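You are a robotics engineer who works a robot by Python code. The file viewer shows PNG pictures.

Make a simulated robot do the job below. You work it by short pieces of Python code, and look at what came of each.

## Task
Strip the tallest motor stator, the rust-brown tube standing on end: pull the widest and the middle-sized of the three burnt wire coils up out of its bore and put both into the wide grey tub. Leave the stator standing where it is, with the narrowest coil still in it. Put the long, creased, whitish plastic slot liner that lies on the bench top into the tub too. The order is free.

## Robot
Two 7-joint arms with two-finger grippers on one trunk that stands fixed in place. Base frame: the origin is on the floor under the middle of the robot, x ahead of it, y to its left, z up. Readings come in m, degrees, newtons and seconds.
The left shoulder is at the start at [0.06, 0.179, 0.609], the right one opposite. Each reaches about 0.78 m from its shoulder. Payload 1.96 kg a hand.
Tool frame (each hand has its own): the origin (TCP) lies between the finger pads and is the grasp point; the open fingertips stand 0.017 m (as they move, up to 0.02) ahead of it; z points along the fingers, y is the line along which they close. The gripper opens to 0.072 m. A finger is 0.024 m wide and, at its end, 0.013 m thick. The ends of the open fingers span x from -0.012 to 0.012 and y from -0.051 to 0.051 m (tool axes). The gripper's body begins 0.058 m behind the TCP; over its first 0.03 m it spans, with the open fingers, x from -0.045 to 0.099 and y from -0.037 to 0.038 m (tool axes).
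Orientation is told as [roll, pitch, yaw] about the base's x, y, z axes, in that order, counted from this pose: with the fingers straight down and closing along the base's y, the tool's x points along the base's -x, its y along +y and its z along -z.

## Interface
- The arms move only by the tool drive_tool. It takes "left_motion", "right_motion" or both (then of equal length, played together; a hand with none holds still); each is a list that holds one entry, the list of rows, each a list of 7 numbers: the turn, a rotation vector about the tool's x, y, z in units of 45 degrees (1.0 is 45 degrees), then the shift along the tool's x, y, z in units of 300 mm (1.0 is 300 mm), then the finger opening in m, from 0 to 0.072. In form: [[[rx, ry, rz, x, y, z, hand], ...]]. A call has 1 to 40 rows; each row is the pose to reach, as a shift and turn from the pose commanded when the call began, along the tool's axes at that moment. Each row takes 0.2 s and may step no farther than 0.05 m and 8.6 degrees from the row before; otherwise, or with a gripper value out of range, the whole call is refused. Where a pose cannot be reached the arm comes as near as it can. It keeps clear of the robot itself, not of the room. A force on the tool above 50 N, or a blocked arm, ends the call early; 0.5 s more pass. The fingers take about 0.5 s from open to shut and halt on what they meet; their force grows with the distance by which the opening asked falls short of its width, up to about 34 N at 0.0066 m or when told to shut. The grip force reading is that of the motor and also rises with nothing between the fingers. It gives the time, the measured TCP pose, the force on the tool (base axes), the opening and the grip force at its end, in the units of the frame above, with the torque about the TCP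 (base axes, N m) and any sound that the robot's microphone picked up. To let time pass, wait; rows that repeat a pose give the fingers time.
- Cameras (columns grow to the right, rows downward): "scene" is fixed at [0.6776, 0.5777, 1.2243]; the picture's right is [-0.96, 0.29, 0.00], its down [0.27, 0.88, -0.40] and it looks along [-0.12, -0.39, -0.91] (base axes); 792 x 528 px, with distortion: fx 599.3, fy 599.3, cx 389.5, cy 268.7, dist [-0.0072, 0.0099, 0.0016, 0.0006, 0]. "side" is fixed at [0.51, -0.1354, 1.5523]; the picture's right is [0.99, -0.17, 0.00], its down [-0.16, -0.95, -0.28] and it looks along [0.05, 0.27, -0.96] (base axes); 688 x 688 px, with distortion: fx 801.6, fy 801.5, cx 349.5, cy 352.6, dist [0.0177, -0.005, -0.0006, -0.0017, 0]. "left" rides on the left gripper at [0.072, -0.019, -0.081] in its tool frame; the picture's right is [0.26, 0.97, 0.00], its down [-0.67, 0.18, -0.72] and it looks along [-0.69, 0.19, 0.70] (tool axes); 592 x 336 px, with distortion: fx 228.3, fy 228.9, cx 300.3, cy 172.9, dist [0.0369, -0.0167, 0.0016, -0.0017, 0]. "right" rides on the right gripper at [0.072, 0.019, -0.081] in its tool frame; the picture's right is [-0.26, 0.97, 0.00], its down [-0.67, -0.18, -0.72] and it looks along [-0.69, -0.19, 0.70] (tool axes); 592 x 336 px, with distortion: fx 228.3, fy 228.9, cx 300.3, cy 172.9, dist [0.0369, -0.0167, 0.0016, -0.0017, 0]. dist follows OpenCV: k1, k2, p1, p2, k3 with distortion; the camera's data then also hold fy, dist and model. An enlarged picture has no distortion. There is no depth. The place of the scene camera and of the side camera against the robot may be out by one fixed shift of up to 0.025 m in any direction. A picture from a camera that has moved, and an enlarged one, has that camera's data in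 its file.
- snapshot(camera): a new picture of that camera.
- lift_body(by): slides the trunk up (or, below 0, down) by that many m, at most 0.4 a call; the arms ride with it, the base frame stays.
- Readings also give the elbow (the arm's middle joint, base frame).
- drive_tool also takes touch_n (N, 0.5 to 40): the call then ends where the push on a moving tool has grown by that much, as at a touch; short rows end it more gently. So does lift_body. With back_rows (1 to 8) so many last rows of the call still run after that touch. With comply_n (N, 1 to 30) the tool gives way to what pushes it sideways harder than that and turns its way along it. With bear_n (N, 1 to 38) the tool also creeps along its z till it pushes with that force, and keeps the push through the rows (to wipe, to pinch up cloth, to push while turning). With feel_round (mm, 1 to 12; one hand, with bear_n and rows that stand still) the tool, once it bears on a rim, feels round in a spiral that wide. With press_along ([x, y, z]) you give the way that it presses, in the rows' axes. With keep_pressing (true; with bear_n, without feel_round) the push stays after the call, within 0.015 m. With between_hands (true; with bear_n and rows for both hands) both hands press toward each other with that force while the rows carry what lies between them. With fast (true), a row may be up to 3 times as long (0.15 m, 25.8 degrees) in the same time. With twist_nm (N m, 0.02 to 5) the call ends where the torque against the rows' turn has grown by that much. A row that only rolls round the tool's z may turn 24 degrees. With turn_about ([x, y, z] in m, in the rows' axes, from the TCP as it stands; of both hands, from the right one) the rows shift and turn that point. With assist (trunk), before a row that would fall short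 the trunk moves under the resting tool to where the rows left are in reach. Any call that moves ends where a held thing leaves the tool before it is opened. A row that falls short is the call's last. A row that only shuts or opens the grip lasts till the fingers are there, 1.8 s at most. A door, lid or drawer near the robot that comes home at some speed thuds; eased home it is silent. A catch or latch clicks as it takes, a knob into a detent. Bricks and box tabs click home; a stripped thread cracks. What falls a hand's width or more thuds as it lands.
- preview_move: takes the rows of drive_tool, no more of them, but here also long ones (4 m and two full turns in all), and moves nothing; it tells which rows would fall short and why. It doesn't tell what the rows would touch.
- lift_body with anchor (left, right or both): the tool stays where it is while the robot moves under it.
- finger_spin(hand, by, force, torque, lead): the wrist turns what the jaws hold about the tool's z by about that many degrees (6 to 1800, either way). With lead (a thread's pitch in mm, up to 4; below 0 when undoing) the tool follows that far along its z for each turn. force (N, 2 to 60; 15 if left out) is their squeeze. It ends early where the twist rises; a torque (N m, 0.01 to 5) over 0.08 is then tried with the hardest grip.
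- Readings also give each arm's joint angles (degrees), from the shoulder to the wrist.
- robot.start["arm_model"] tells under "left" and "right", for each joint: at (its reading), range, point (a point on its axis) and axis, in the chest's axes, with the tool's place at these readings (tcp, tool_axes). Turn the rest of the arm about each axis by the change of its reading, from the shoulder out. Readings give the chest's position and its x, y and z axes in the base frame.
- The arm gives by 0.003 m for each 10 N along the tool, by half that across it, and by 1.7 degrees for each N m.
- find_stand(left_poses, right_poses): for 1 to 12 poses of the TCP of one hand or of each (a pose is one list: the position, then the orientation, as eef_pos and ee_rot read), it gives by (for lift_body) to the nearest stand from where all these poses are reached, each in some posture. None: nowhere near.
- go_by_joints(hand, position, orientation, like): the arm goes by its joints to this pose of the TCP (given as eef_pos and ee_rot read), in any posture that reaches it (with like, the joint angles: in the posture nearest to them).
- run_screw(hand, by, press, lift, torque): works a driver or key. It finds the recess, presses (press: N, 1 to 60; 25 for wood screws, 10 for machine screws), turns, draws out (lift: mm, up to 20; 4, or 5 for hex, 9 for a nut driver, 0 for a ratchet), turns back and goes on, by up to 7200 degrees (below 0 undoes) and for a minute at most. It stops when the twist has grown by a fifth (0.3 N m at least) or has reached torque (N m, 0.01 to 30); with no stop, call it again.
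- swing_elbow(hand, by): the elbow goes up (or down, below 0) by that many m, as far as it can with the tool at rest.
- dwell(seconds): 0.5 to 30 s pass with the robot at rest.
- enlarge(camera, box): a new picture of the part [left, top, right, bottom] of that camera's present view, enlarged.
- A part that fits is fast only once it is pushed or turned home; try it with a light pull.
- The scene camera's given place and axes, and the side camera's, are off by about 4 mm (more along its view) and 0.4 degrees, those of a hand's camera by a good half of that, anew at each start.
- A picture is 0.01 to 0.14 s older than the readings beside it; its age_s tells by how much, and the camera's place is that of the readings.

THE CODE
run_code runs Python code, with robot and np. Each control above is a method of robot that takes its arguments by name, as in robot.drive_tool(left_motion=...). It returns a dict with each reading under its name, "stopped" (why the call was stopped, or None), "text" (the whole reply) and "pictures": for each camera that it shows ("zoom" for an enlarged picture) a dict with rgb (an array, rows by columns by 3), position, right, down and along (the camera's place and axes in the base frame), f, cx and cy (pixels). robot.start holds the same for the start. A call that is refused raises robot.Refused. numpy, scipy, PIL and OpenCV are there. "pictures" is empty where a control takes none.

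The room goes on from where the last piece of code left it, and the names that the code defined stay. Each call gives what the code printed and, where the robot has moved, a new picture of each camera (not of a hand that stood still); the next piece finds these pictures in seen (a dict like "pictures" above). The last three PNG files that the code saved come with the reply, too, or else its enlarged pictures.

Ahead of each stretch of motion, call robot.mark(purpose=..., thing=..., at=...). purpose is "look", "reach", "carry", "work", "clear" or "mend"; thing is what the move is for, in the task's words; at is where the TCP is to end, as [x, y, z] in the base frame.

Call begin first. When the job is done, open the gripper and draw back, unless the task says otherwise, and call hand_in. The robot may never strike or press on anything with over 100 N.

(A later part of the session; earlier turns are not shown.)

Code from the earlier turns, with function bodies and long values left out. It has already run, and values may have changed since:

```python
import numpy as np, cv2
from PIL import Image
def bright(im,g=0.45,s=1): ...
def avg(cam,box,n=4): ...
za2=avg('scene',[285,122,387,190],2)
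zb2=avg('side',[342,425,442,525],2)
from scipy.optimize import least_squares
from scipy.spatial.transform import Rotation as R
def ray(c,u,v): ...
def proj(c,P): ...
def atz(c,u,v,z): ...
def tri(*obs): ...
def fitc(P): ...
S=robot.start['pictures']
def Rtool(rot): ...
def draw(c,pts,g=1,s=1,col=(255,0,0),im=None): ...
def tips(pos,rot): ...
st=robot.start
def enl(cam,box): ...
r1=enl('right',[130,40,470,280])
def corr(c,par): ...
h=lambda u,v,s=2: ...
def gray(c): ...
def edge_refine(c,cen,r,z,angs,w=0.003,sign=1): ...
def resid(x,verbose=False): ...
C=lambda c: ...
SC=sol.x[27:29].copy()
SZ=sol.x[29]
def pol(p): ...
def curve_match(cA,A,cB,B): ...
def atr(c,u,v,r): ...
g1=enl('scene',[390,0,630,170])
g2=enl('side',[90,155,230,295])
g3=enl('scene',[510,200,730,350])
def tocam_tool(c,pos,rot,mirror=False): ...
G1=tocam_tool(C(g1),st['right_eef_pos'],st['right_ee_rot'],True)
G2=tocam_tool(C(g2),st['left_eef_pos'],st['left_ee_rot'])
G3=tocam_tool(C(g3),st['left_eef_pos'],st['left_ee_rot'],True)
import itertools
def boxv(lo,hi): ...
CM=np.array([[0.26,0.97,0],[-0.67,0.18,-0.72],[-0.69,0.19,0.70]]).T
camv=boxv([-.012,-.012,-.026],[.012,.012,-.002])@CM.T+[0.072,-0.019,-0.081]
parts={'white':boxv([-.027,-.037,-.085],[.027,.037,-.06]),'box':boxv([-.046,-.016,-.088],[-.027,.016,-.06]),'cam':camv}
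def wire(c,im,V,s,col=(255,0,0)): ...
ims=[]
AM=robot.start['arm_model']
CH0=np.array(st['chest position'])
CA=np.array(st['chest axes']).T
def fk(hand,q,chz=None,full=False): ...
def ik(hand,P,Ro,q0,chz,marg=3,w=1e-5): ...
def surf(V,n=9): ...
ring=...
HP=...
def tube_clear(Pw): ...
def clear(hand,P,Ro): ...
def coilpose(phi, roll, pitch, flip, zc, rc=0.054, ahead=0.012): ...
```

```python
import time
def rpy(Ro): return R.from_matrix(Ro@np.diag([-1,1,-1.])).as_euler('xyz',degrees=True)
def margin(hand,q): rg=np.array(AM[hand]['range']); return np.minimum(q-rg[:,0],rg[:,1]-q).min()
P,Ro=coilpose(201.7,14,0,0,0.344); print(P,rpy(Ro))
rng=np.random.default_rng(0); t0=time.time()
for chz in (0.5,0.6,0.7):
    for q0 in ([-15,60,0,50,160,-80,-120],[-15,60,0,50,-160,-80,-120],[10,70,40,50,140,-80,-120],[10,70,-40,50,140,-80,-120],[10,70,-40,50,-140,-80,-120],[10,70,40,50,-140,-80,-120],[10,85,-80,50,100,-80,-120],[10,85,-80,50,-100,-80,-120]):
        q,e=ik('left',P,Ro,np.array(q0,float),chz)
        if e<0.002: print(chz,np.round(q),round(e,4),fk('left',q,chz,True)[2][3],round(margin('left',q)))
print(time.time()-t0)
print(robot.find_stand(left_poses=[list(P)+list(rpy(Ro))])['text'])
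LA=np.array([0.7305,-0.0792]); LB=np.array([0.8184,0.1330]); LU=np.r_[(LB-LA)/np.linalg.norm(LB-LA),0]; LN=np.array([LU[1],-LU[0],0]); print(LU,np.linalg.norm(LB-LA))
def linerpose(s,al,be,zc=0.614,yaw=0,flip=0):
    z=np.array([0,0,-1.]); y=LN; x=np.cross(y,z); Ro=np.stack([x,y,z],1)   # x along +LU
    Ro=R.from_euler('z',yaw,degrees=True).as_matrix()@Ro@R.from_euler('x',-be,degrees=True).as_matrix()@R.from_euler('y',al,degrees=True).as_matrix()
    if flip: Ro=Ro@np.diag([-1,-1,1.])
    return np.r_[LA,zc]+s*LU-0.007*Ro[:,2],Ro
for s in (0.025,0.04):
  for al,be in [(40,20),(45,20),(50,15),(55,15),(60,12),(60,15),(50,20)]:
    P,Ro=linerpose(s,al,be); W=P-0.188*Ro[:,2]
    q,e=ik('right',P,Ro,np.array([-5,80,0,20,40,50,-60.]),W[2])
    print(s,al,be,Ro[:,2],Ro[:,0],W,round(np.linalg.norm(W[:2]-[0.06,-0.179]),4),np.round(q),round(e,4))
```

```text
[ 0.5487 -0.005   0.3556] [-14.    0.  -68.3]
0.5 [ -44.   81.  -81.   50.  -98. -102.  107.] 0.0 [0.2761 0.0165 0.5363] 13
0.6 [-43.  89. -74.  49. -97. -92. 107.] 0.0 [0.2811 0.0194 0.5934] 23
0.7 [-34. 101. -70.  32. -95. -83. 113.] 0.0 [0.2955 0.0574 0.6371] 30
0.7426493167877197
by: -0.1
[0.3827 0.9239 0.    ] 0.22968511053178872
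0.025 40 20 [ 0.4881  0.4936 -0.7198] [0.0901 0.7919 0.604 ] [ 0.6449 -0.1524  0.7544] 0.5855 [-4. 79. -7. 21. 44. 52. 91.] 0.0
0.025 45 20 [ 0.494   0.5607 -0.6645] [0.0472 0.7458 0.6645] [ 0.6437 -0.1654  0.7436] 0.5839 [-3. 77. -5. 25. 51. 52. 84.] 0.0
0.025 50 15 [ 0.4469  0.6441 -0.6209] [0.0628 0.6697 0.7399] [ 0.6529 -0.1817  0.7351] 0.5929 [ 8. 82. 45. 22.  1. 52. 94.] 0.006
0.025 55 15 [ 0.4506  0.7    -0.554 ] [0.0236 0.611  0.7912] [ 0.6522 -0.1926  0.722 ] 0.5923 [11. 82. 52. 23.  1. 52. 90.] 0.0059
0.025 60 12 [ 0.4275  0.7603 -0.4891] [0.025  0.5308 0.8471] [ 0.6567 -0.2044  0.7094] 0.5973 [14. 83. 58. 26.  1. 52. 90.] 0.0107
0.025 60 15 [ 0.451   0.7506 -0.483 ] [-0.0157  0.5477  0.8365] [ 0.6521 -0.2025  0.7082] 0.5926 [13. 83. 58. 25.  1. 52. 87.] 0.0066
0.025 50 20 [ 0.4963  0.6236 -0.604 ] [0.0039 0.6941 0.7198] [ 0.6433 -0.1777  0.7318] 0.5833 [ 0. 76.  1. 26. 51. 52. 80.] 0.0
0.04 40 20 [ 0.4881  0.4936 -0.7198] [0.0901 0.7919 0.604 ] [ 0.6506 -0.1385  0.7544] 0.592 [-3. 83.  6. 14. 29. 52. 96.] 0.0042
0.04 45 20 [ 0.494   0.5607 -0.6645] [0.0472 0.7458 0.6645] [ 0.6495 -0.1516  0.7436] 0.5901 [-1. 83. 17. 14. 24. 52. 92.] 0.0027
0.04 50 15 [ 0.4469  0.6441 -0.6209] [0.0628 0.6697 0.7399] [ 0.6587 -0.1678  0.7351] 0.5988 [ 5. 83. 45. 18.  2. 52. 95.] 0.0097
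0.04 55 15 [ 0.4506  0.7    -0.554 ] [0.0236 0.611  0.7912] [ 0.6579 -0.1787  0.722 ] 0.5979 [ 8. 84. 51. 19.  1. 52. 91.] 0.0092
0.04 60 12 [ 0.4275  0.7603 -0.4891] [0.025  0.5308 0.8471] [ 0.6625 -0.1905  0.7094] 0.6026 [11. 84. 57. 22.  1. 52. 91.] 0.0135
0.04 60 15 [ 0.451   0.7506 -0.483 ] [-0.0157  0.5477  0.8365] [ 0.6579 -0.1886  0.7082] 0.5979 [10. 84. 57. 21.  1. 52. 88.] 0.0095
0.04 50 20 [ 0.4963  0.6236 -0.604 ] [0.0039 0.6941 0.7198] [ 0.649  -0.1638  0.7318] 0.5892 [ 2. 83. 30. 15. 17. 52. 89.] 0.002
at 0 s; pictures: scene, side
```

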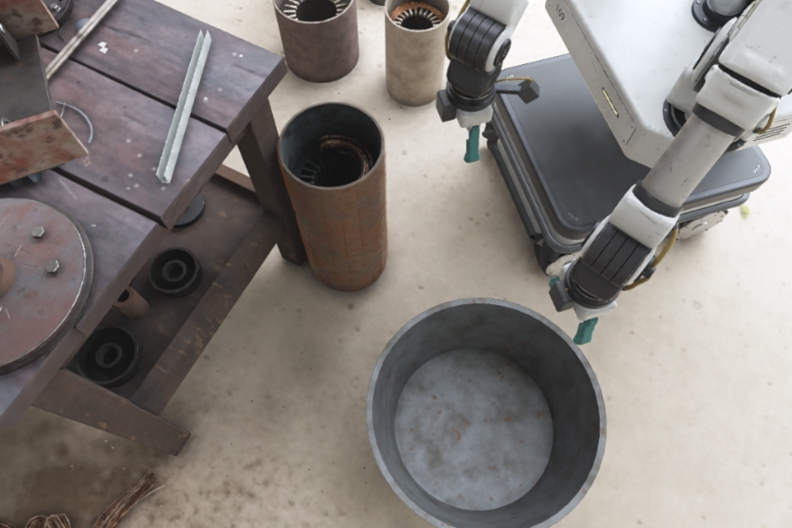

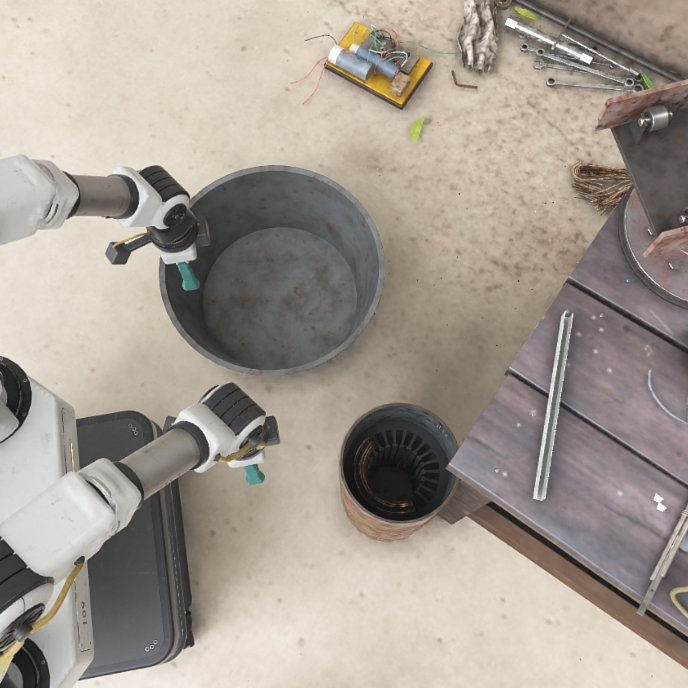

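```python
from scipy.interpolate import PchipInterpolator, CubicSpline
from scipy.spatial.transform import RotationSpline, Slerp
cur=dict(robot.start)
def upd(r,show=True):
    for k,v in r.items():
        if k not in('pictures','text'): cur[k]=v
    if show: print(r['text'])
    return r
def pose(hand): return np.array(cur[hand+'_eef_pos'],float),Rtool(cur[hand+'_ee_rot'])
def path(wps,v=0.04,w=7,n=None,ease=True):
    Ps=np.array([a[0] for a in wps]); Rs=R.from_matrix(np.array([a[1] for a in wps])); G=np.array([a[2] for a in wps])
    d=np.maximum(np.linalg.norm(np.diff(Ps,axis=0),axis=1)/v,np.degrees((Rs[:-1].inv()*Rs[1:]).magnitude())/w); d=np.maximum(d,1e-3); T=np.r_[0,np.cumsum(d)]
    if n is None: n=int(np.ceil(T[-1]*(1.25 if ease else 1)))
    u=np.arange(1,n+1)/n
    if ease:
        a=0.2; vm=1/(1-a); u=np.where(u<a,vm*u*u/(2*a),np.where(u>1-a,1-vm*(1-u)**2/(2*a),vm*(u-a/2)))
    t=np.clip(u*T[-1],0,T[-1]); fp=PchipInterpolator(T,Ps); fr=Slerp(T,Rs)
    return [(fp(x),fr(x).as_matrix(),float(np.interp(x,T,G))) for x in t]
def torows(ps,base):
    P0,R0=base
    return [[[*map(float,np.degrees(R.from_matrix(R0.T@Rm).as_rotvec())/45),*map(float,R0.T@(P-P0)/0.3),float(min(g,0.072))] for P,Rm,g in ps]]
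print('beige',atz(C(S['scene']),415,82,0),[atz(C(S['scene']),417,6,z) for z in(.25,.3,.35)])
print('brown',atz(C(S['scene']),322,55,0),[atz(C(S['scene']),315,0,z) for z in(.15,.2,.25)])
PG,RG=coilpose(201.7,14,0,0,0.344)
for chz in (0.55,0.608,0.66,0.72):
  for dz in (0,0.13):
    q,e=ik('left',PG+[0,0,dz],RG,np.array([5,80,70,50,100,-90,150.]),chz); print(chz,dz,np.round(q),round(e,4),fk('left',q,chz,True)[2][3])
for s,al,be,yw in [(0.03,40,20,-8),(0.03,45,20,-8),(0.03,45,18,-10),(0.035,45,20,-10),(0.03,50,15,-12),(0.03,35,25,-8)]:
    P,Ro=linerpose(s,al,be,yaw=yw); W=P-0.188*Ro[:,2]
    for dz in (0,0.04):
        q,e=ik('right',P,Ro,np.array([-5,70,0,35,40,45,90.]),W[2]+dz)
        print(s,al,be,yw,dz,W,round(np.linalg.norm(W[:2]-[0.06,-0.179]),4),np.round(q),round(e,4))
PL,RL=linerpose(0.03,45,20,yaw=-8)
pr=path([(*pose('right'),.072),(np.array([.53,-.25,.53]),RL,.04)])
print(len(pr)); print(robot.preview_move(right_motion=torows(pr,pose('right')))['text'])
q0=np.array(cur['left_joint angles'])
for tgt in (PG+[0,0,0.14],np.array([0.50,0.08,0.52]),np.array([0.46,0.15,0.50])):
    q1,e=ik('left',tgt,RG,np.array([5,80,70,50,100,-90,150.]),0.608); print(np.round(q1),e)
    for u in np.linspace(0,1,9):
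        p,r,pts,_=fk('left',q0+(q1-q0)*u,0.608,True); print('   ',p,r[:,2],pts[5])
```

```text
beige [ 0.3001 -0.4184  0.    ] [array([ 0.3067, -0.4145,  0.25  ]), array([ 0.3254, -0.3632,  0.3   ]), array([ 0.3441, -0.3118,  0.35  ])]
brown [ 0.5079 -0.5764  0.    ] [array([ 0.5014, -0.6087,  0.15  ]), array([ 0.5093, -0.5531,  0.2   ]), array([ 0.5172, -0.4974,  0.25  ])]
0.55 0 [  9.  86.  79.  51. 113. -91. 152.] 0.0 [0.3313 0.1881 0.5637]
0.55 0.13 [   6.   75.   84.   42.  117. -105.  151.] 0.0 [0.3229 0.1697 0.6189]
0.608 0 [  8.  92.  77.  48. 110. -86. 150.] 0.0 [0.3314 0.1813 0.5932]
0.608 0.13 [  9.  79.  82.  49. 116. -98. 152.] 0.0 [0.3279 0.1844 0.6538]
0.66 0 [  5.  97.  75.  42. 108. -82. 146.] 0.0 [0.3281 0.1661 0.6173]
0.66 0.13 [  9.  84.  80.  51. 113. -93. 152.] 0.0 [0.3307 0.1884 0.683 ]
0.72 0 [ -6. 106.  76.  22. 108. -80. 137.] 0.0 [0.3129 0.1195 0.6395]
0.72 0.13 [  9.  90.  77.  49. 111. -87. 150.] 0.0 [0.3317 0.1844 0.7143]
0.03 40 20 -8 0 [ 0.6343 -0.1336  0.7544] 0.5761 [-6. 71. -3. 35. 39. 41. 96.] 0.0
0.03 40 20 -8 0.04 [ 0.6343 -0.1336  0.7544] 0.5761 [-5. 76. -2. 34. 40. 38. 93.] 0.0
0.03 45 20 -8 0 [ 0.6314 -0.1464  0.7436] 0.5723 [-3. 69.  2. 39. 43. 39. 88.] 0.0
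0.03 45 20 -8 0.04 [ 0.6314 -0.1464  0.7436] 0.5723 [-2. 74.  4. 38. 44. 36. 85.] 0.0
0.03 45 18 -10 0 [ 0.632  -0.1449  0.7451] 0.573 [-3. 69.  1. 39. 43. 39. 92.] 0.0
0.03 45 18 -10 0.04 [ 0.632  -0.1449  0.7451] 0.573 [-3. 74.  3. 37. 44. 37. 89.] 0.0
0.035 45 20 -10 0 [ 0.63   -0.1378  0.7436] 0.5715 [-4. 69.  1. 40. 43. 37. 91.] 0.0
0.035 45 20 -10 0.04 [ 0.63   -0.1378  0.7436] 0.5715 [-3. 73.  3. 39. 44. 34. 87.] 0.0
0.03 50 15 -12 0 [ 0.6306 -0.1562  0.7351] 0.5711 [-1. 69.  5. 40. 47. 39. 90.] 0.0
0.03 50 15 -12 0.04 [ 0.6306 -0.1562  0.7351] 0.5711 [ 0. 73.  7. 39. 48. 37. 86.] 0.0
0.03 35 25 -8 0 [ 0.627  -0.1136  0.7588] 0.5708 [-10.  69.  -8.  40.  36.  35.  99.] 0.0
0.03 35 25 -8 0.04 [ 0.627  -0.1136  0.7588] 0.5708 [-9. 73. -7. 39. 38. 32. 96.] 0.0
22
every row is in reach
[  8.  78.  82.  48. 116. -99. 152.] 4.862435268689119e-07
    [0.3378 0.3751 0.423 ] [ 0.0002  0.0006 -1.    ] [0.3378 0.375  0.611 ]
    [0.4799 0.3214 0.4312] [ 0.3808 -0.0209 -0.9244] [0.4083 0.3255 0.605 ]
    [0.5913 0.2525 0.4649] [ 0.672  -0.0468 -0.7391] [0.465  0.2614 0.6038]
    [0.6631 0.1915 0.5072] [ 0.8362 -0.0014 -0.5484] [0.5058 0.1918 0.6103]
    [0.6968 0.1491 0.5361] [ 0.8736  0.1219 -0.4711] [0.5325 0.1262 0.6245]
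    [0.6974 0.1182 0.5378] [ 0.7868  0.2446 -0.5667] [0.5495 0.0722 0.6442]
    [0.6684 0.0841 0.5172] [ 0.5651  0.2623 -0.7822] [0.5621 0.0347 0.6642]
    [0.6147 0.0399 0.4958] [ 0.21    0.1309 -0.9689] [0.5752 0.0152 0.6779]
    [ 0.5487 -0.005   0.4956] [-0.2248 -0.0894 -0.9703] [0.591  0.0117 0.6781]
[ 33.  73.  88.  78. 120. -97. 157.] 2.356751082009484e-06
    [0.3378 0.3751 0.423 ] [ 0.0002  0.0006 -1.    ] [0.3378 0.375  0.611 ]
    [0.4522 0.3264 0.4188] [ 0.3372 -0.0347 -0.9408] [0.3887 0.333  0.5957]
    [0.5429 0.2758 0.4353] [ 0.5965 -0.0376 -0.8018] [0.4307 0.2829 0.5859]
    [0.6032 0.2356 0.4595] [ 0.7441  0.0314 -0.6673] [0.4632 0.2297 0.5849]
    [0.6316 0.2078 0.4771] [ 0.7672  0.1534 -0.6228] [0.4873 0.1789 0.5941]
    [0.6298 0.1841 0.4814] [ 0.6644  0.2545 -0.7027] [0.5048 0.1361 0.6134]
    [0.6018 0.1537 0.4791] [ 0.4438  0.2527 -0.8598] [0.5183 0.1061 0.6407]
    [0.5548 0.1149 0.4871] [ 0.1307  0.1191 -0.9842] [0.5302 0.0924 0.6721]
    [0.5  0.08 0.52] [-0.2248 -0.0894 -0.9703] [0.5423 0.0967 0.7024]
[ 51.  75.  90.  94. 118. -95. 155.] 3.1038575197234417e-06
    [0.3378 0.3751 0.423 ] [ 0.0002  0.0006 -1.    ] [0.3378 0.375  0.611 ]
    [0.4329 0.3307 0.4087] [ 0.3028 -0.0459 -0.9519] [0.3759 0.3394 0.5876]
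    [0.5087 0.2909 0.4123] [ 0.5373 -0.0406 -0.8424] [0.4076 0.2986 0.5706]
    [0.5592 0.2632 0.4237] [ 0.6699  0.0378 -0.7415] [0.4332 0.2562 0.5631]
    [0.5819 0.2461 0.4329] [ 0.6816  0.1589 -0.7142] [0.4537 0.2162 0.5671]
    [0.5776 0.2306 0.4362] [ 0.5708  0.251  -0.7818] [0.4702 0.1833 0.5831]
    [0.5506 0.2076 0.4402] [ 0.3558  0.243  -0.9024] [0.4837 0.1618 0.6098]
    [0.5084 0.1768 0.4581] [ 0.0743  0.113  -0.9908] [0.4944 0.1554 0.6443]
    [0.46 0.15 0.5 ] [-0.2248 -0.0894 -0.9703] [0.5023 0.1667 0.6824]
at 0 s; pictures: scene, side
```

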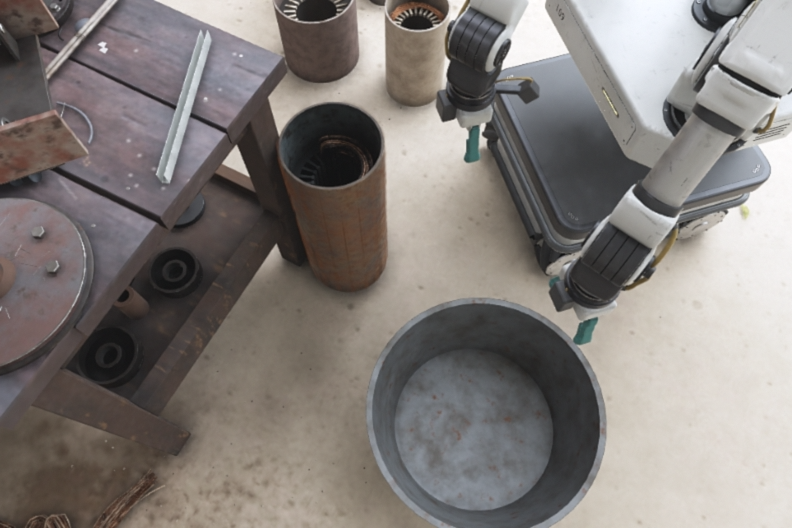

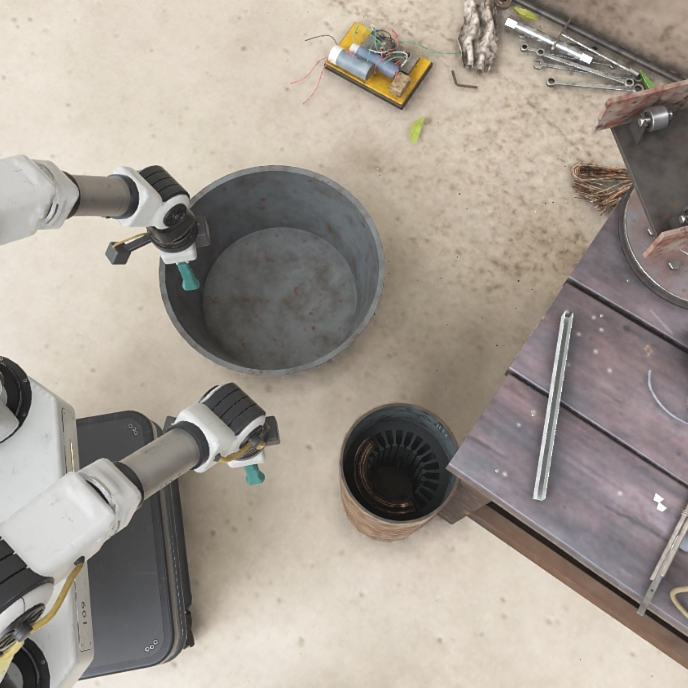

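```python
robot.mark(purpose='reach',thing='slot liner',at=[.53,-.25,.53])
pr=path([(*pose('right'),.072),(np.array([.53,-.25,.53]),RL,.028)])
upd(robot.drive_tool(right_motion=torows(pr,pose('right'))))
robot.mark(purpose='reach',thing='widest wire coil',at=[0.50,0.08,0.52])
upd(robot.go_by_joints(hand='left',position=[0.50,0.08,0.52],orientation=[float(a) for a in rpy(RG)],like=[33,73,88,78,120,-97,157]));
```

```text
t: 5.5
left_eef_pos: [0.339, 0.3776, 0.4238]
left_ee_rot: [-0.1, 0.1, 0.0]
left_force: [0.3, -0.2, -0.6]
left_moment: [0.01, 0.02, 0.01]
left_finger_gap: 0.0724
left_gripper_force: 0.1
left_joint angles: [37.5, 21.7, 2.3, 122.9, -1.5, 35.5, -34.2]
left_elbow: [0.1686, 0.2601, 0.8483]
right_eef_pos: [0.5305, -0.252, 0.5298]
right_ee_rot: [27.3, 41.9, -101.4]
right_force: [-1.0, -0.3, 0.1]
right_moment: [0.01, -0.03, 0.01]
right_finger_gap: 0.0282
right_gripper_force: 0.0
right_joint angles: [19.6, 24.5, -5.8, 107.8, 69.9, 49.3, 37.9]
right_elbow: [0.1945, -0.2304, 0.838]
right joints allow a turn about the tool's z of: [130.0, -210.0]
trunk travel left (down, up): [-0.154, 0.836]
chest position: [0.0009, 0.0001, 0.6085]
chest axes: [[1.0, 0.0, -0.0016], [0.0, 1.0, -0.0002], [0.0016, 0.0002, 1.0]]
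t: 9.5
left_eef_pos: [0.5003, 0.0794, 0.5187]
left_ee_rot: [-14.2, 0.0, -68.2]
left_force: [-0.7, -0.2, -0.1]
left_moment: [0.01, -0.02, 0.0]
left_finger_gap: 0.0724
left_gripper_force: 0.0
left_joint angles: [33.2, 71.4, 85.8, 77.9, 121.9, -95.6, 156.4]
left_elbow: [0.2911, 0.2896, 0.6925]
right_eef_pos: [0.5306, -0.2522, 0.5296]
right_ee_rot: [27.2, 41.9, -101.4]
right_force: [0.6, 1.2, -0.2]
right_moment: [0.01, 0.02, -0.04]
right_finger_gap: 0.0282
right_gripper_force: 0.1
right_joint angles: [19.6, 24.4, -5.8, 107.9, 69.9, 49.3, 37.8]
right_elbow: [0.1933, -0.2282, 0.8409]
trunk travel left (down, up): [-0.154, 0.836]
chest position: [0.0013, -0.0002, 0.6085]
chest axes: [[1.0, 0.0, -0.0023], [0.0, 1.0, 0.0003], [0.0023, -0.0003, 1.0]]
at 10 s; pictures: scene, right, left, side
```

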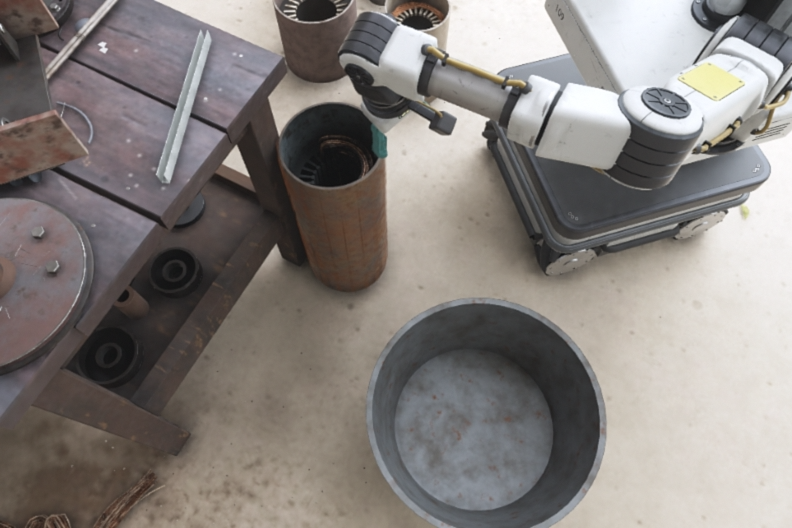

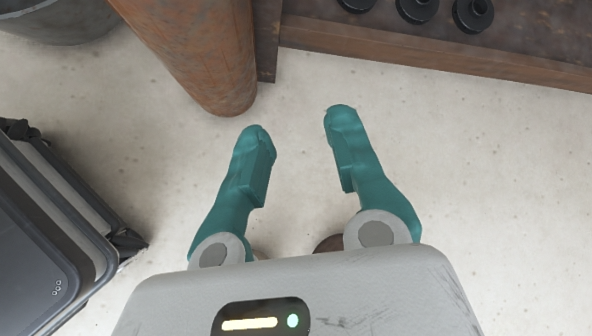

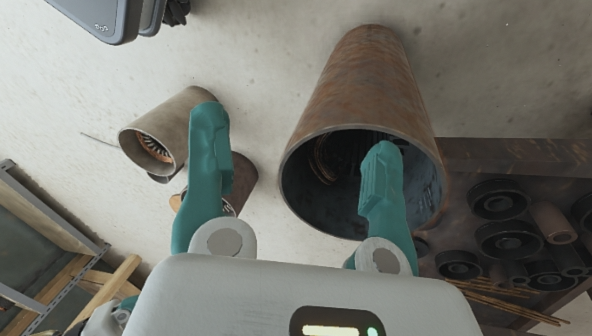

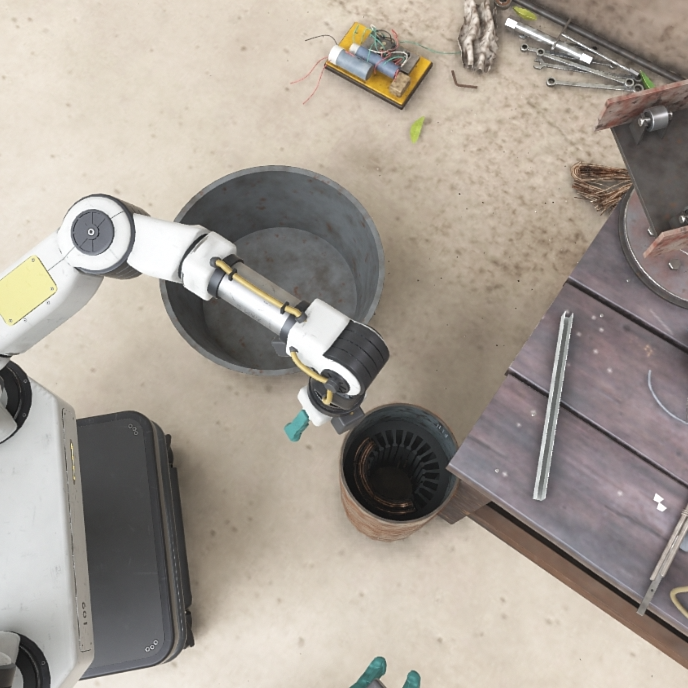

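```python
def enl(cam,box):
    z=robot.enlarge(camera=cam,box=box)['pictures']['zoom']; z['cam']=cam; z['pose']={hd:(np.array(cur[hd+'_eef_pos']),np.array(cur[hd+'_ee_rot'])) for hd in('left','right')}; return z
def circ(r,z,c=None,a0=0,a1=360,n=72):
    c=SC if c is None else c; a=np.radians(np.linspace(a0,a1,n)); return np.c_[c[0]+r*np.cos(a),c[1]+r*np.sin(a),np.full(n,z)]
r2=enl('right',[150,90,470,275]); l3=enl('left',[245,112,485,248]); s3=enl('side',[340,608,430,688])
Image.fromarray(bright(r2['rgb'],.7,2)).save('a.png')
Image.fromarray(draw(C(l3),circ(.0803,SZ),.5,2)).save('b.png')
Image.fromarray(bright(s3['rgb'],.7,1)).save('c.png')
```

```text
at 10 s; pictures: a.png, b.png, c.png
```

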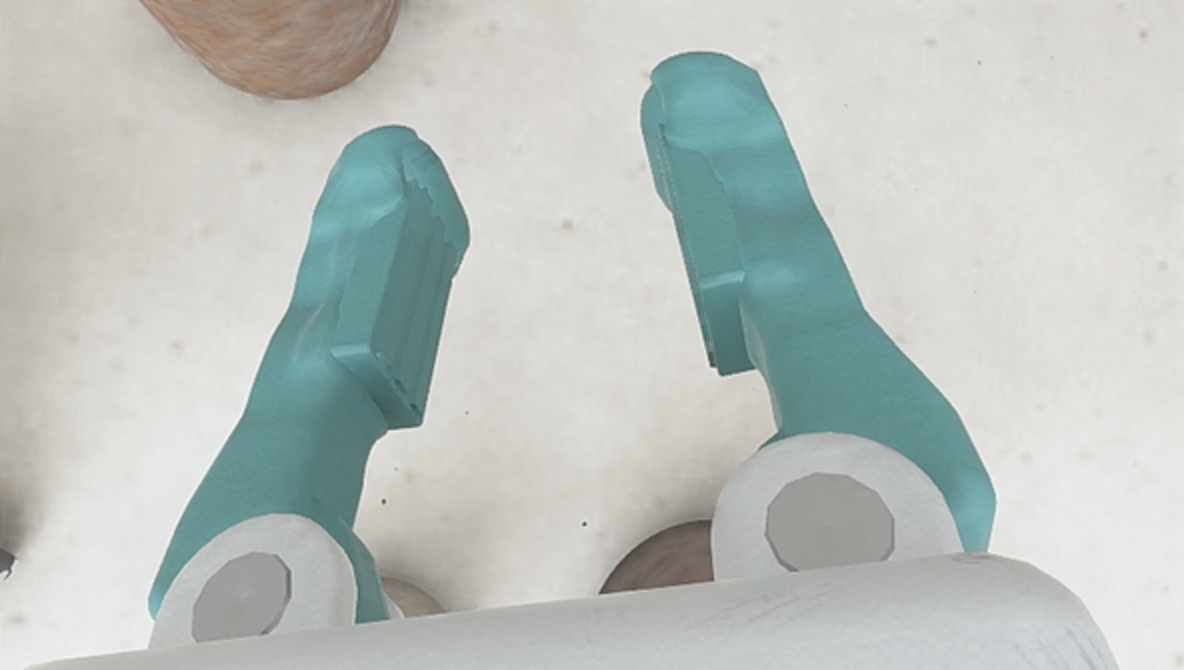

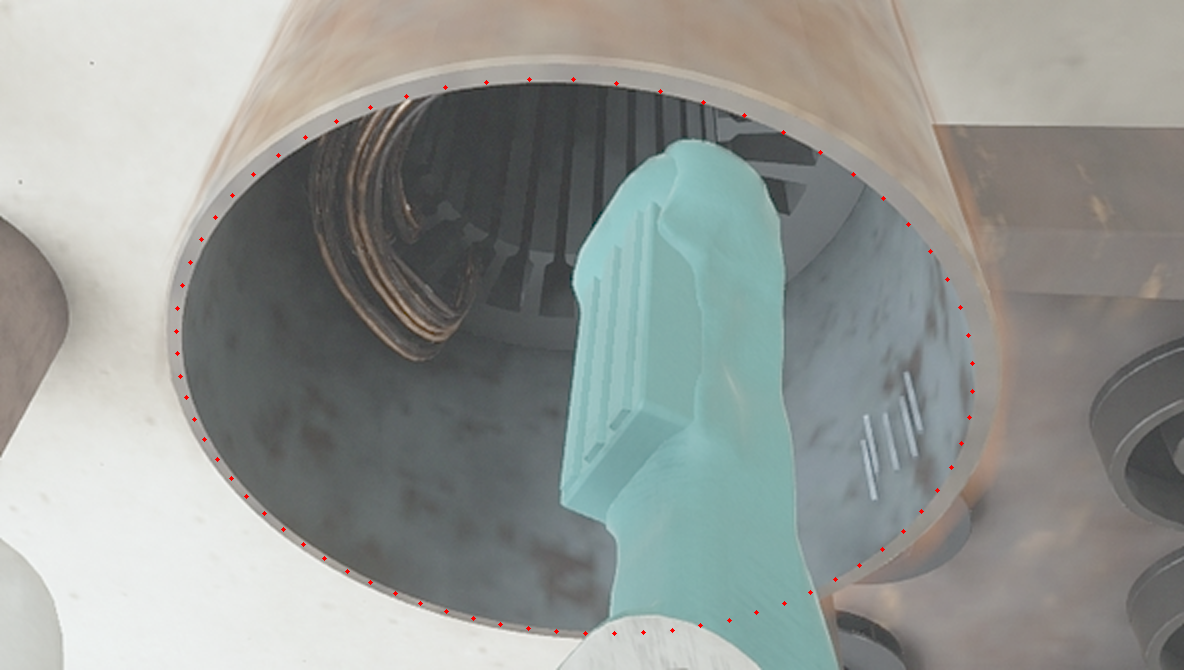

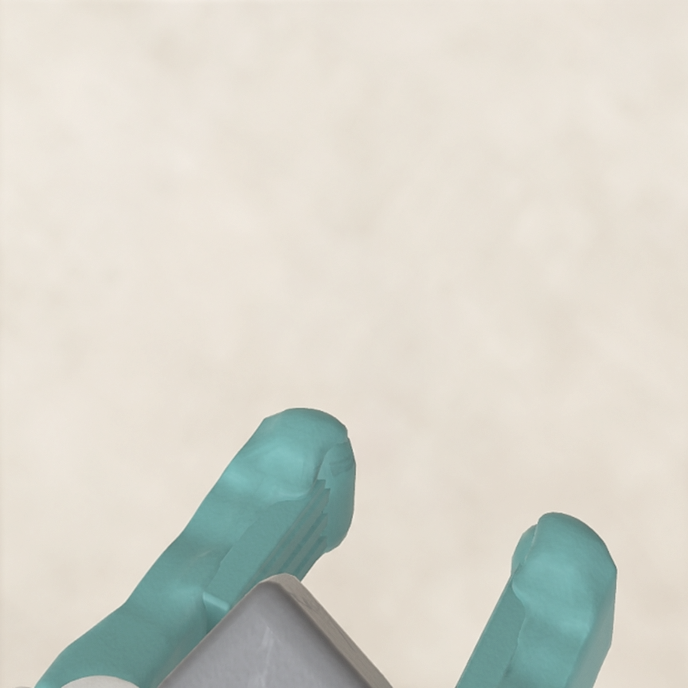

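```python
T2=tocam_tool(C(r2),*r2['pose']['right']); T1=tocam_tool(C(r1),st['right_eef_pos'],st['right_ee_rot']); T3=tocam_tool(C(l3),*l3['pose']['left']); TS=tocam_tool(C(s3),*s3['pose']['right'])
print(T2['position'],T3['position'])
def atx(c,u,v,x):
    o,d=ray(c,u,v); return o+d*(x-o[0])/d[0]
for n,a,b in [('pivot',(241,600),(829,524)),('pad back near',(371,348),(701,287)),('pad back far',(421,426),(711,366)),('pad base',(331,349),(744,271)),('pad front near',(410,180),(662,124)),('outer tip',(345,150),(757,72)),('kink',(290,312),(862,308)),('outer max',(150,600),(995,500)),('outer mid',(314,215),(808,195))]:
    # symmetric pair -> mirror triangulation
    M=dict(T2)
    for k in('position','right','down','along'): M[k]=T2[k]*[1,-1,1]
    p,e=tri((T2,*h(*b)),(M,*h(*a))); print(n,p,round(e[0],4),'|',atx(T2,*h(*a),.009),atx(T2,*h(*b),.009))
print('far',atx(T2,*h(421,426),-.009),atx(T2,*h(711,366),-.009))
print('open R',[atx(T1,*h(*p),.009) for p in[(347,600),(803,541),(381,419),(782,341),(374,308)]])
print('open L',[atx(T3,*h(*p),.009) for p in[(641,407),(659,205),(779,218),(694,422)]],atx(T3,*h(561,497),-.009))
print('side',tri((T2,*h(410,180)),(TS,318,479)),tri((T2,*h(331,349)),(TS,203,594)),tri((T2,*h(371,348)),(TS,229,607)))
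for x in(0,.006,.009,.012): print(x,[atx(T2,*h(*p),x)[1:] for p in[(345,150),(365,131),(390,125),(414,130),(440,165),(757,72),(730,57),(700,51),(668,56),(651,75),(641,110)]])
```

```text
[ 0.0685  0.0186 -0.081 ] [ 0.0715 -0.0184 -0.0809]
pivot [ 0.0121  0.0233 -0.0512] 0.0 | [ 0.009  -0.0255 -0.0497] [ 0.009   0.0235 -0.0496]
pad back near [ 0.0103  0.0172 -0.0241] 0.0 | [ 0.009  -0.018  -0.0228] [ 0.009   0.0172 -0.0228]
pad back far [-0.0019  0.0166 -0.0249] 0.0006 | [ 0.009  -0.0109 -0.0342] [ 0.009   0.0169 -0.0329]
pad base [ 0.011   0.0215 -0.0238] 0.0 | [ 0.009  -0.0229 -0.0219] [ 0.009   0.0216 -0.0218]
pad front near [0.0113 0.016  0.0026] 0.0 | [ 0.009  -0.0174  0.006 ] [0.009  0.0159 0.0059]
outer tip [0.0081 0.0287 0.0161] 0.0012 | [ 0.009  -0.0287  0.0168] [0.009  0.0285 0.0124]
kink [ 0.0067  0.0304 -0.02  ] 0.0056 | [ 0.009  -0.0295 -0.0147] [ 0.009   0.031  -0.0291]
outer max [ 0.0081  0.0355 -0.0485] 0.0004 | [ 0.009  -0.0349 -0.0485] [ 0.009   0.0352 -0.0494]
outer mid [ 0.0089  0.029  -0.0051] 0.005 | [ 0.009  -0.0304  0.003 ] [ 0.009   0.0296 -0.0125]
far [-0.009  -0.0199 -0.0201] [-0.009   0.0164 -0.0183]
open R [array([ 0.009 , -0.0262, -0.0486]), array([ 0.009 ,  0.0232, -0.0486]), array([ 0.009 , -0.0287, -0.0219]), array([ 0.009 ,  0.0267, -0.0214]), array([ 0.009 , -0.0367,  0.0047])]
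open L [array([ 0.009 ,  0.0296, -0.022 ]), array([0.009 , 0.0387, 0.0061]), array([0.009 , 0.0532, 0.0084]), array([ 0.009 ,  0.0343, -0.0226])] [-0.009   0.0316 -0.0186]
side (array([ 0.0058, -0.0199,  0.0105]), [np.float64(0.0006226942573214711), np.float64(0.0006226942573215134)]) (array([ 0.0031, -0.027 , -0.016 ]), [np.float64(7.242557071582959e-05), np.float64(7.242557071583002e-05)]) (array([-0.0003, -0.0237, -0.0137]), [np.float64(3.204188633927474e-05), np.float64(3.204188633934215e-05)])
0 [array([-0.0358,  0.0316]), array([-0.0331,  0.0359]), array([-0.0286,  0.0359]), array([-0.0239,  0.0327]), array([-0.0182,  0.0213]), array([0.03  , 0.0266]), array([0.0269, 0.0322]), array([0.0228, 0.0359]), array([0.0179, 0.0366]), array([0.0149, 0.0324]), array([0.0128, 0.0237])]
0.006 [array([-0.0311,  0.0217]), array([-0.0285,  0.0257]), array([-0.0244,  0.0257]), array([-0.0202,  0.0227]), array([-0.015 ,  0.0123]), array([0.029 , 0.0171]), array([0.0262, 0.0223]), array([0.0225, 0.0256]), array([0.018 , 0.0263]), array([0.0152, 0.0225]), array([0.0133, 0.0145])]
0.009 [array([-0.0287,  0.0168]), array([-0.0263,  0.0205]), array([-0.0224,  0.0206]), array([-0.0183,  0.0177]), array([-0.0134,  0.0079]), array([0.0285, 0.0124]), array([0.0258, 0.0173]), array([0.0223, 0.0205]), array([0.018 , 0.0212]), array([0.0154, 0.0175]), array([0.0135, 0.0099])]
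0.012 [array([-0.0263,  0.0119]), array([-0.024 ,  0.0154]), array([-0.0203,  0.0154]), array([-0.0164,  0.0128]), array([-0.0118,  0.0034]), array([0.028 , 0.0077]), array([0.0255, 0.0124]), array([0.0221, 0.0154]), array([0.0181, 0.016 ]), array([0.0156, 0.0125]), array([0.0138, 0.0053])]
at 10 s; pictures: none, as the robot has not moved
```

```python
PHI=201.7; OUT=np.array([np.cos(np.radians(PHI)),np.sin(np.radians(PHI)),0]); TAN=np.array([OUT[1],-OUT[0],0])
def sp(r,z): return np.r_[SC,z]+r*OUT
R11=coilpose(PHI,11,0,0,.35)[1]
print(clear('left',sp(.052,.369),R11),clear('left',sp(.049,.369),R11))
P0,R0=pose('left')
ps=path([(P0,R0,.072),(sp(.045,.485),R11,.026),(sp(.045,.44),R11,.026),(sp(.047,.395),R11,.026)],v=0.02)
ps=[(p,r,max(.026,.072-.012*(i+1))) for i,(p,r,g) in enumerate(ps)]
for p,r,g in ps: print(pol(p),round(g,3))
rows=torows(ps,(P0,R0)); pv=robot.preview_move(left_motion=rows)['text']; print(pv)
if 'every row' in pv:
    robot.mark(purpose='reach',thing='widest wire coil',at=[float(a) for a in sp(.05,.369)])
    upd(robot.drive_tool(left_motion=rows)); print(pol(pose('left')[0]))
    l4=enl('left',[160,60,440,220]); s4=enl('side',[320,390,470,540])
    Image.fromarray(draw(C(l4),np.vstack([circ(.0803,SZ),circ(.064,.363,a0=150,a1=270,n=25),circ(.0545,.362,a0=150,a1=270,n=25)]),.5,2)).save('a.png')
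    Image.fromarray(bright(s4['rgb'],.6,1)).save('b.png')
```

```text
{'white': np.float64(4.5), 'box': np.float64(7.0), 'cam': np.float64(18.3), 'ring': np.float64(28.9), 'brk': np.float64(25.1)} {'white': np.float64(4.8), 'box': np.float64(9.4), 'cam': np.float64(17.4), 'ring': np.float64(29.9), 'brk': np.float64(25.3)}
[  0.1108 146.7657   0.5186] 0.06
[  0.0959 150.6913   0.5178] 0.048
[  0.0752 159.2086   0.5147] 0.036
[  0.0589 171.8058   0.5092] 0.026
[  0.0494 186.3841   0.5019] 0.026
[  0.0457 197.9807   0.4933] 0.026
[  0.045  201.7      0.4836] 0.026
[  0.045  201.7      0.4668] 0.026
[  0.045  201.7      0.4456] 0.026
[  0.0452 201.7      0.4267] 0.026
[  0.0461 201.7      0.4093] 0.026
[  0.0468 201.7      0.3986] 0.026
[  0.047 201.7     0.395] 0.026
every row is in reach
t: 12.5
left_eef_pos: [0.5522, -0.0017, 0.3979]
left_ee_rot: [-10.9, 0.0, -68.2]
left_force: [0.1, 0.4, 0.0]
left_moment: [0.0, -0.04, 0.01]
left_finger_gap: 0.0259
left_gripper_force: 0.2
left_joint angles: [10.4, 84.4, 74.2, 54.5, 113.6, -85.3, 152.6]
left_elbow: [0.3328, 0.1945, 0.6263]
right_eef_pos: [0.5305, -0.2524, 0.5296]
right_ee_rot: [27.2, 41.9, -101.4]
right_force: [-1.3, -1.0, 0.3]
right_moment: [0.01, 0.03, -0.05]
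right_finger_gap: 0.0282
right_gripper_force: 0.0
right_joint angles: [19.6, 24.4, -5.8, 107.9, 69.9, 49.3, 37.8]
right_elbow: [0.1939, -0.2318, 0.8397]
left joints allow a turn about the tool's z of: [320.0, -20.0]
trunk travel left (down, up): [-0.154, 0.836]
chest position: [0.0014, -0.0004, 0.6085]
chest axes: [[1.0, 0.0, -0.0025], [0.0, 1.0, 0.0006], [0.0025, -0.0006, 1.0]]
[  0.0466 199.5152   0.3979]
at 12 s; pictures: scene, left, side, a.png, b.png
```

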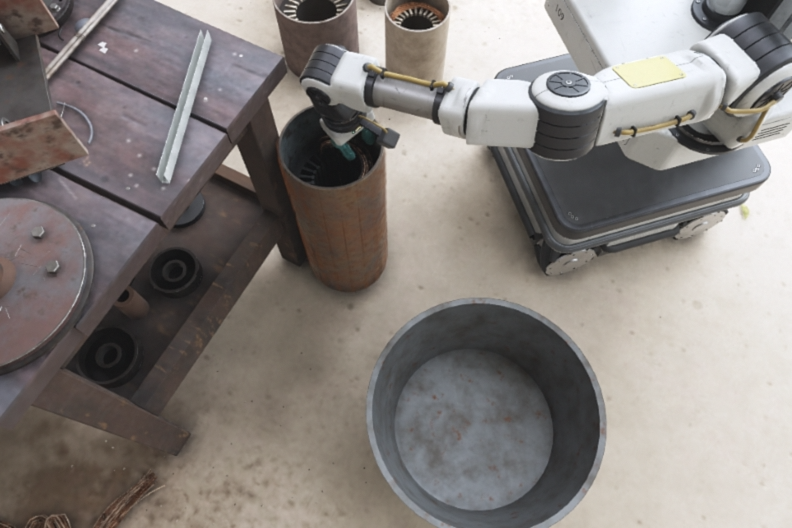

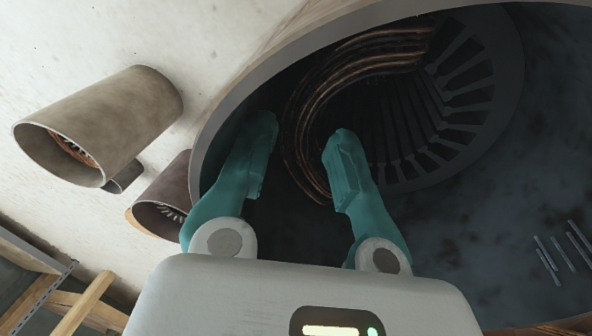

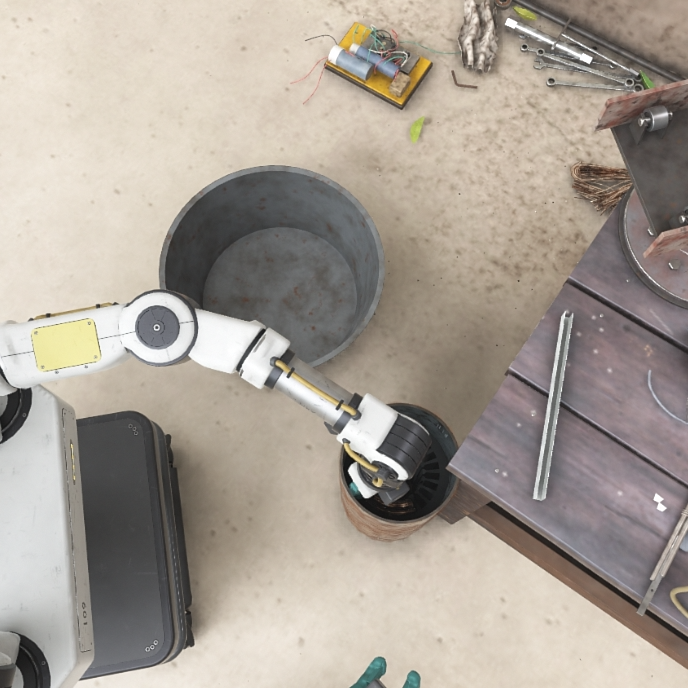

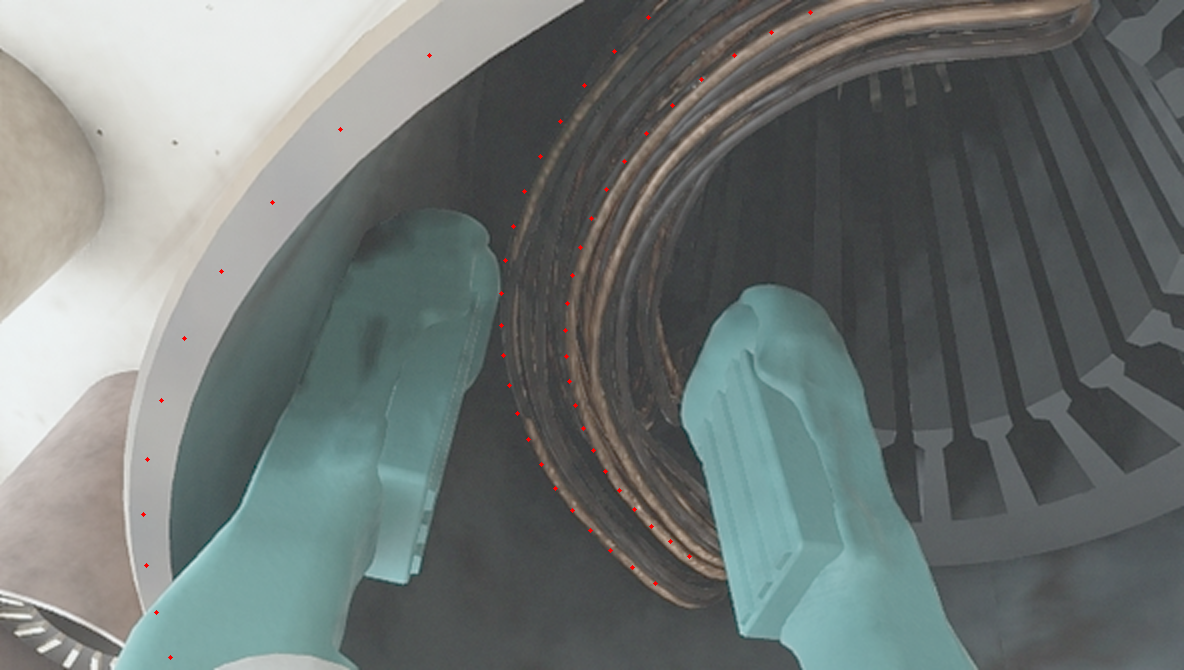

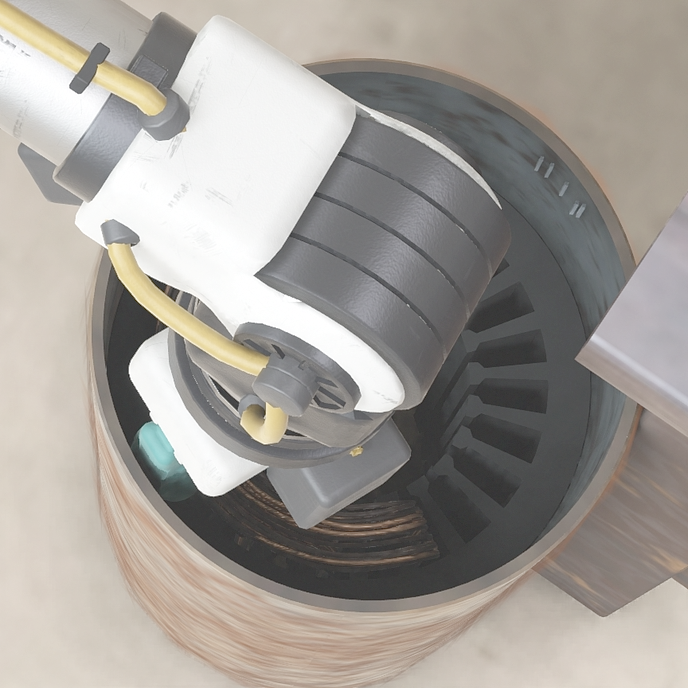

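```python
l5=enl('left',[0,0,592,336]); l6=enl('left',[165,150,425,297])
Image.fromarray(draw(C(l5),np.vstack([circ(.0803,SZ),circ(.0803,.323),circ(.0403,.323),circ(.066,.323)]),.5,2)).save('a.png')
Image.fromarray(bright(l6['rgb'],.6,2)).save('b.png')
c4=enl('scene',[280,95,410,195]); Image.fromarray(bright(c4['rgb'],.5,1.5)).save('c.png')
```

```text
at 12 s; pictures: a.png, b.png, c.png
```

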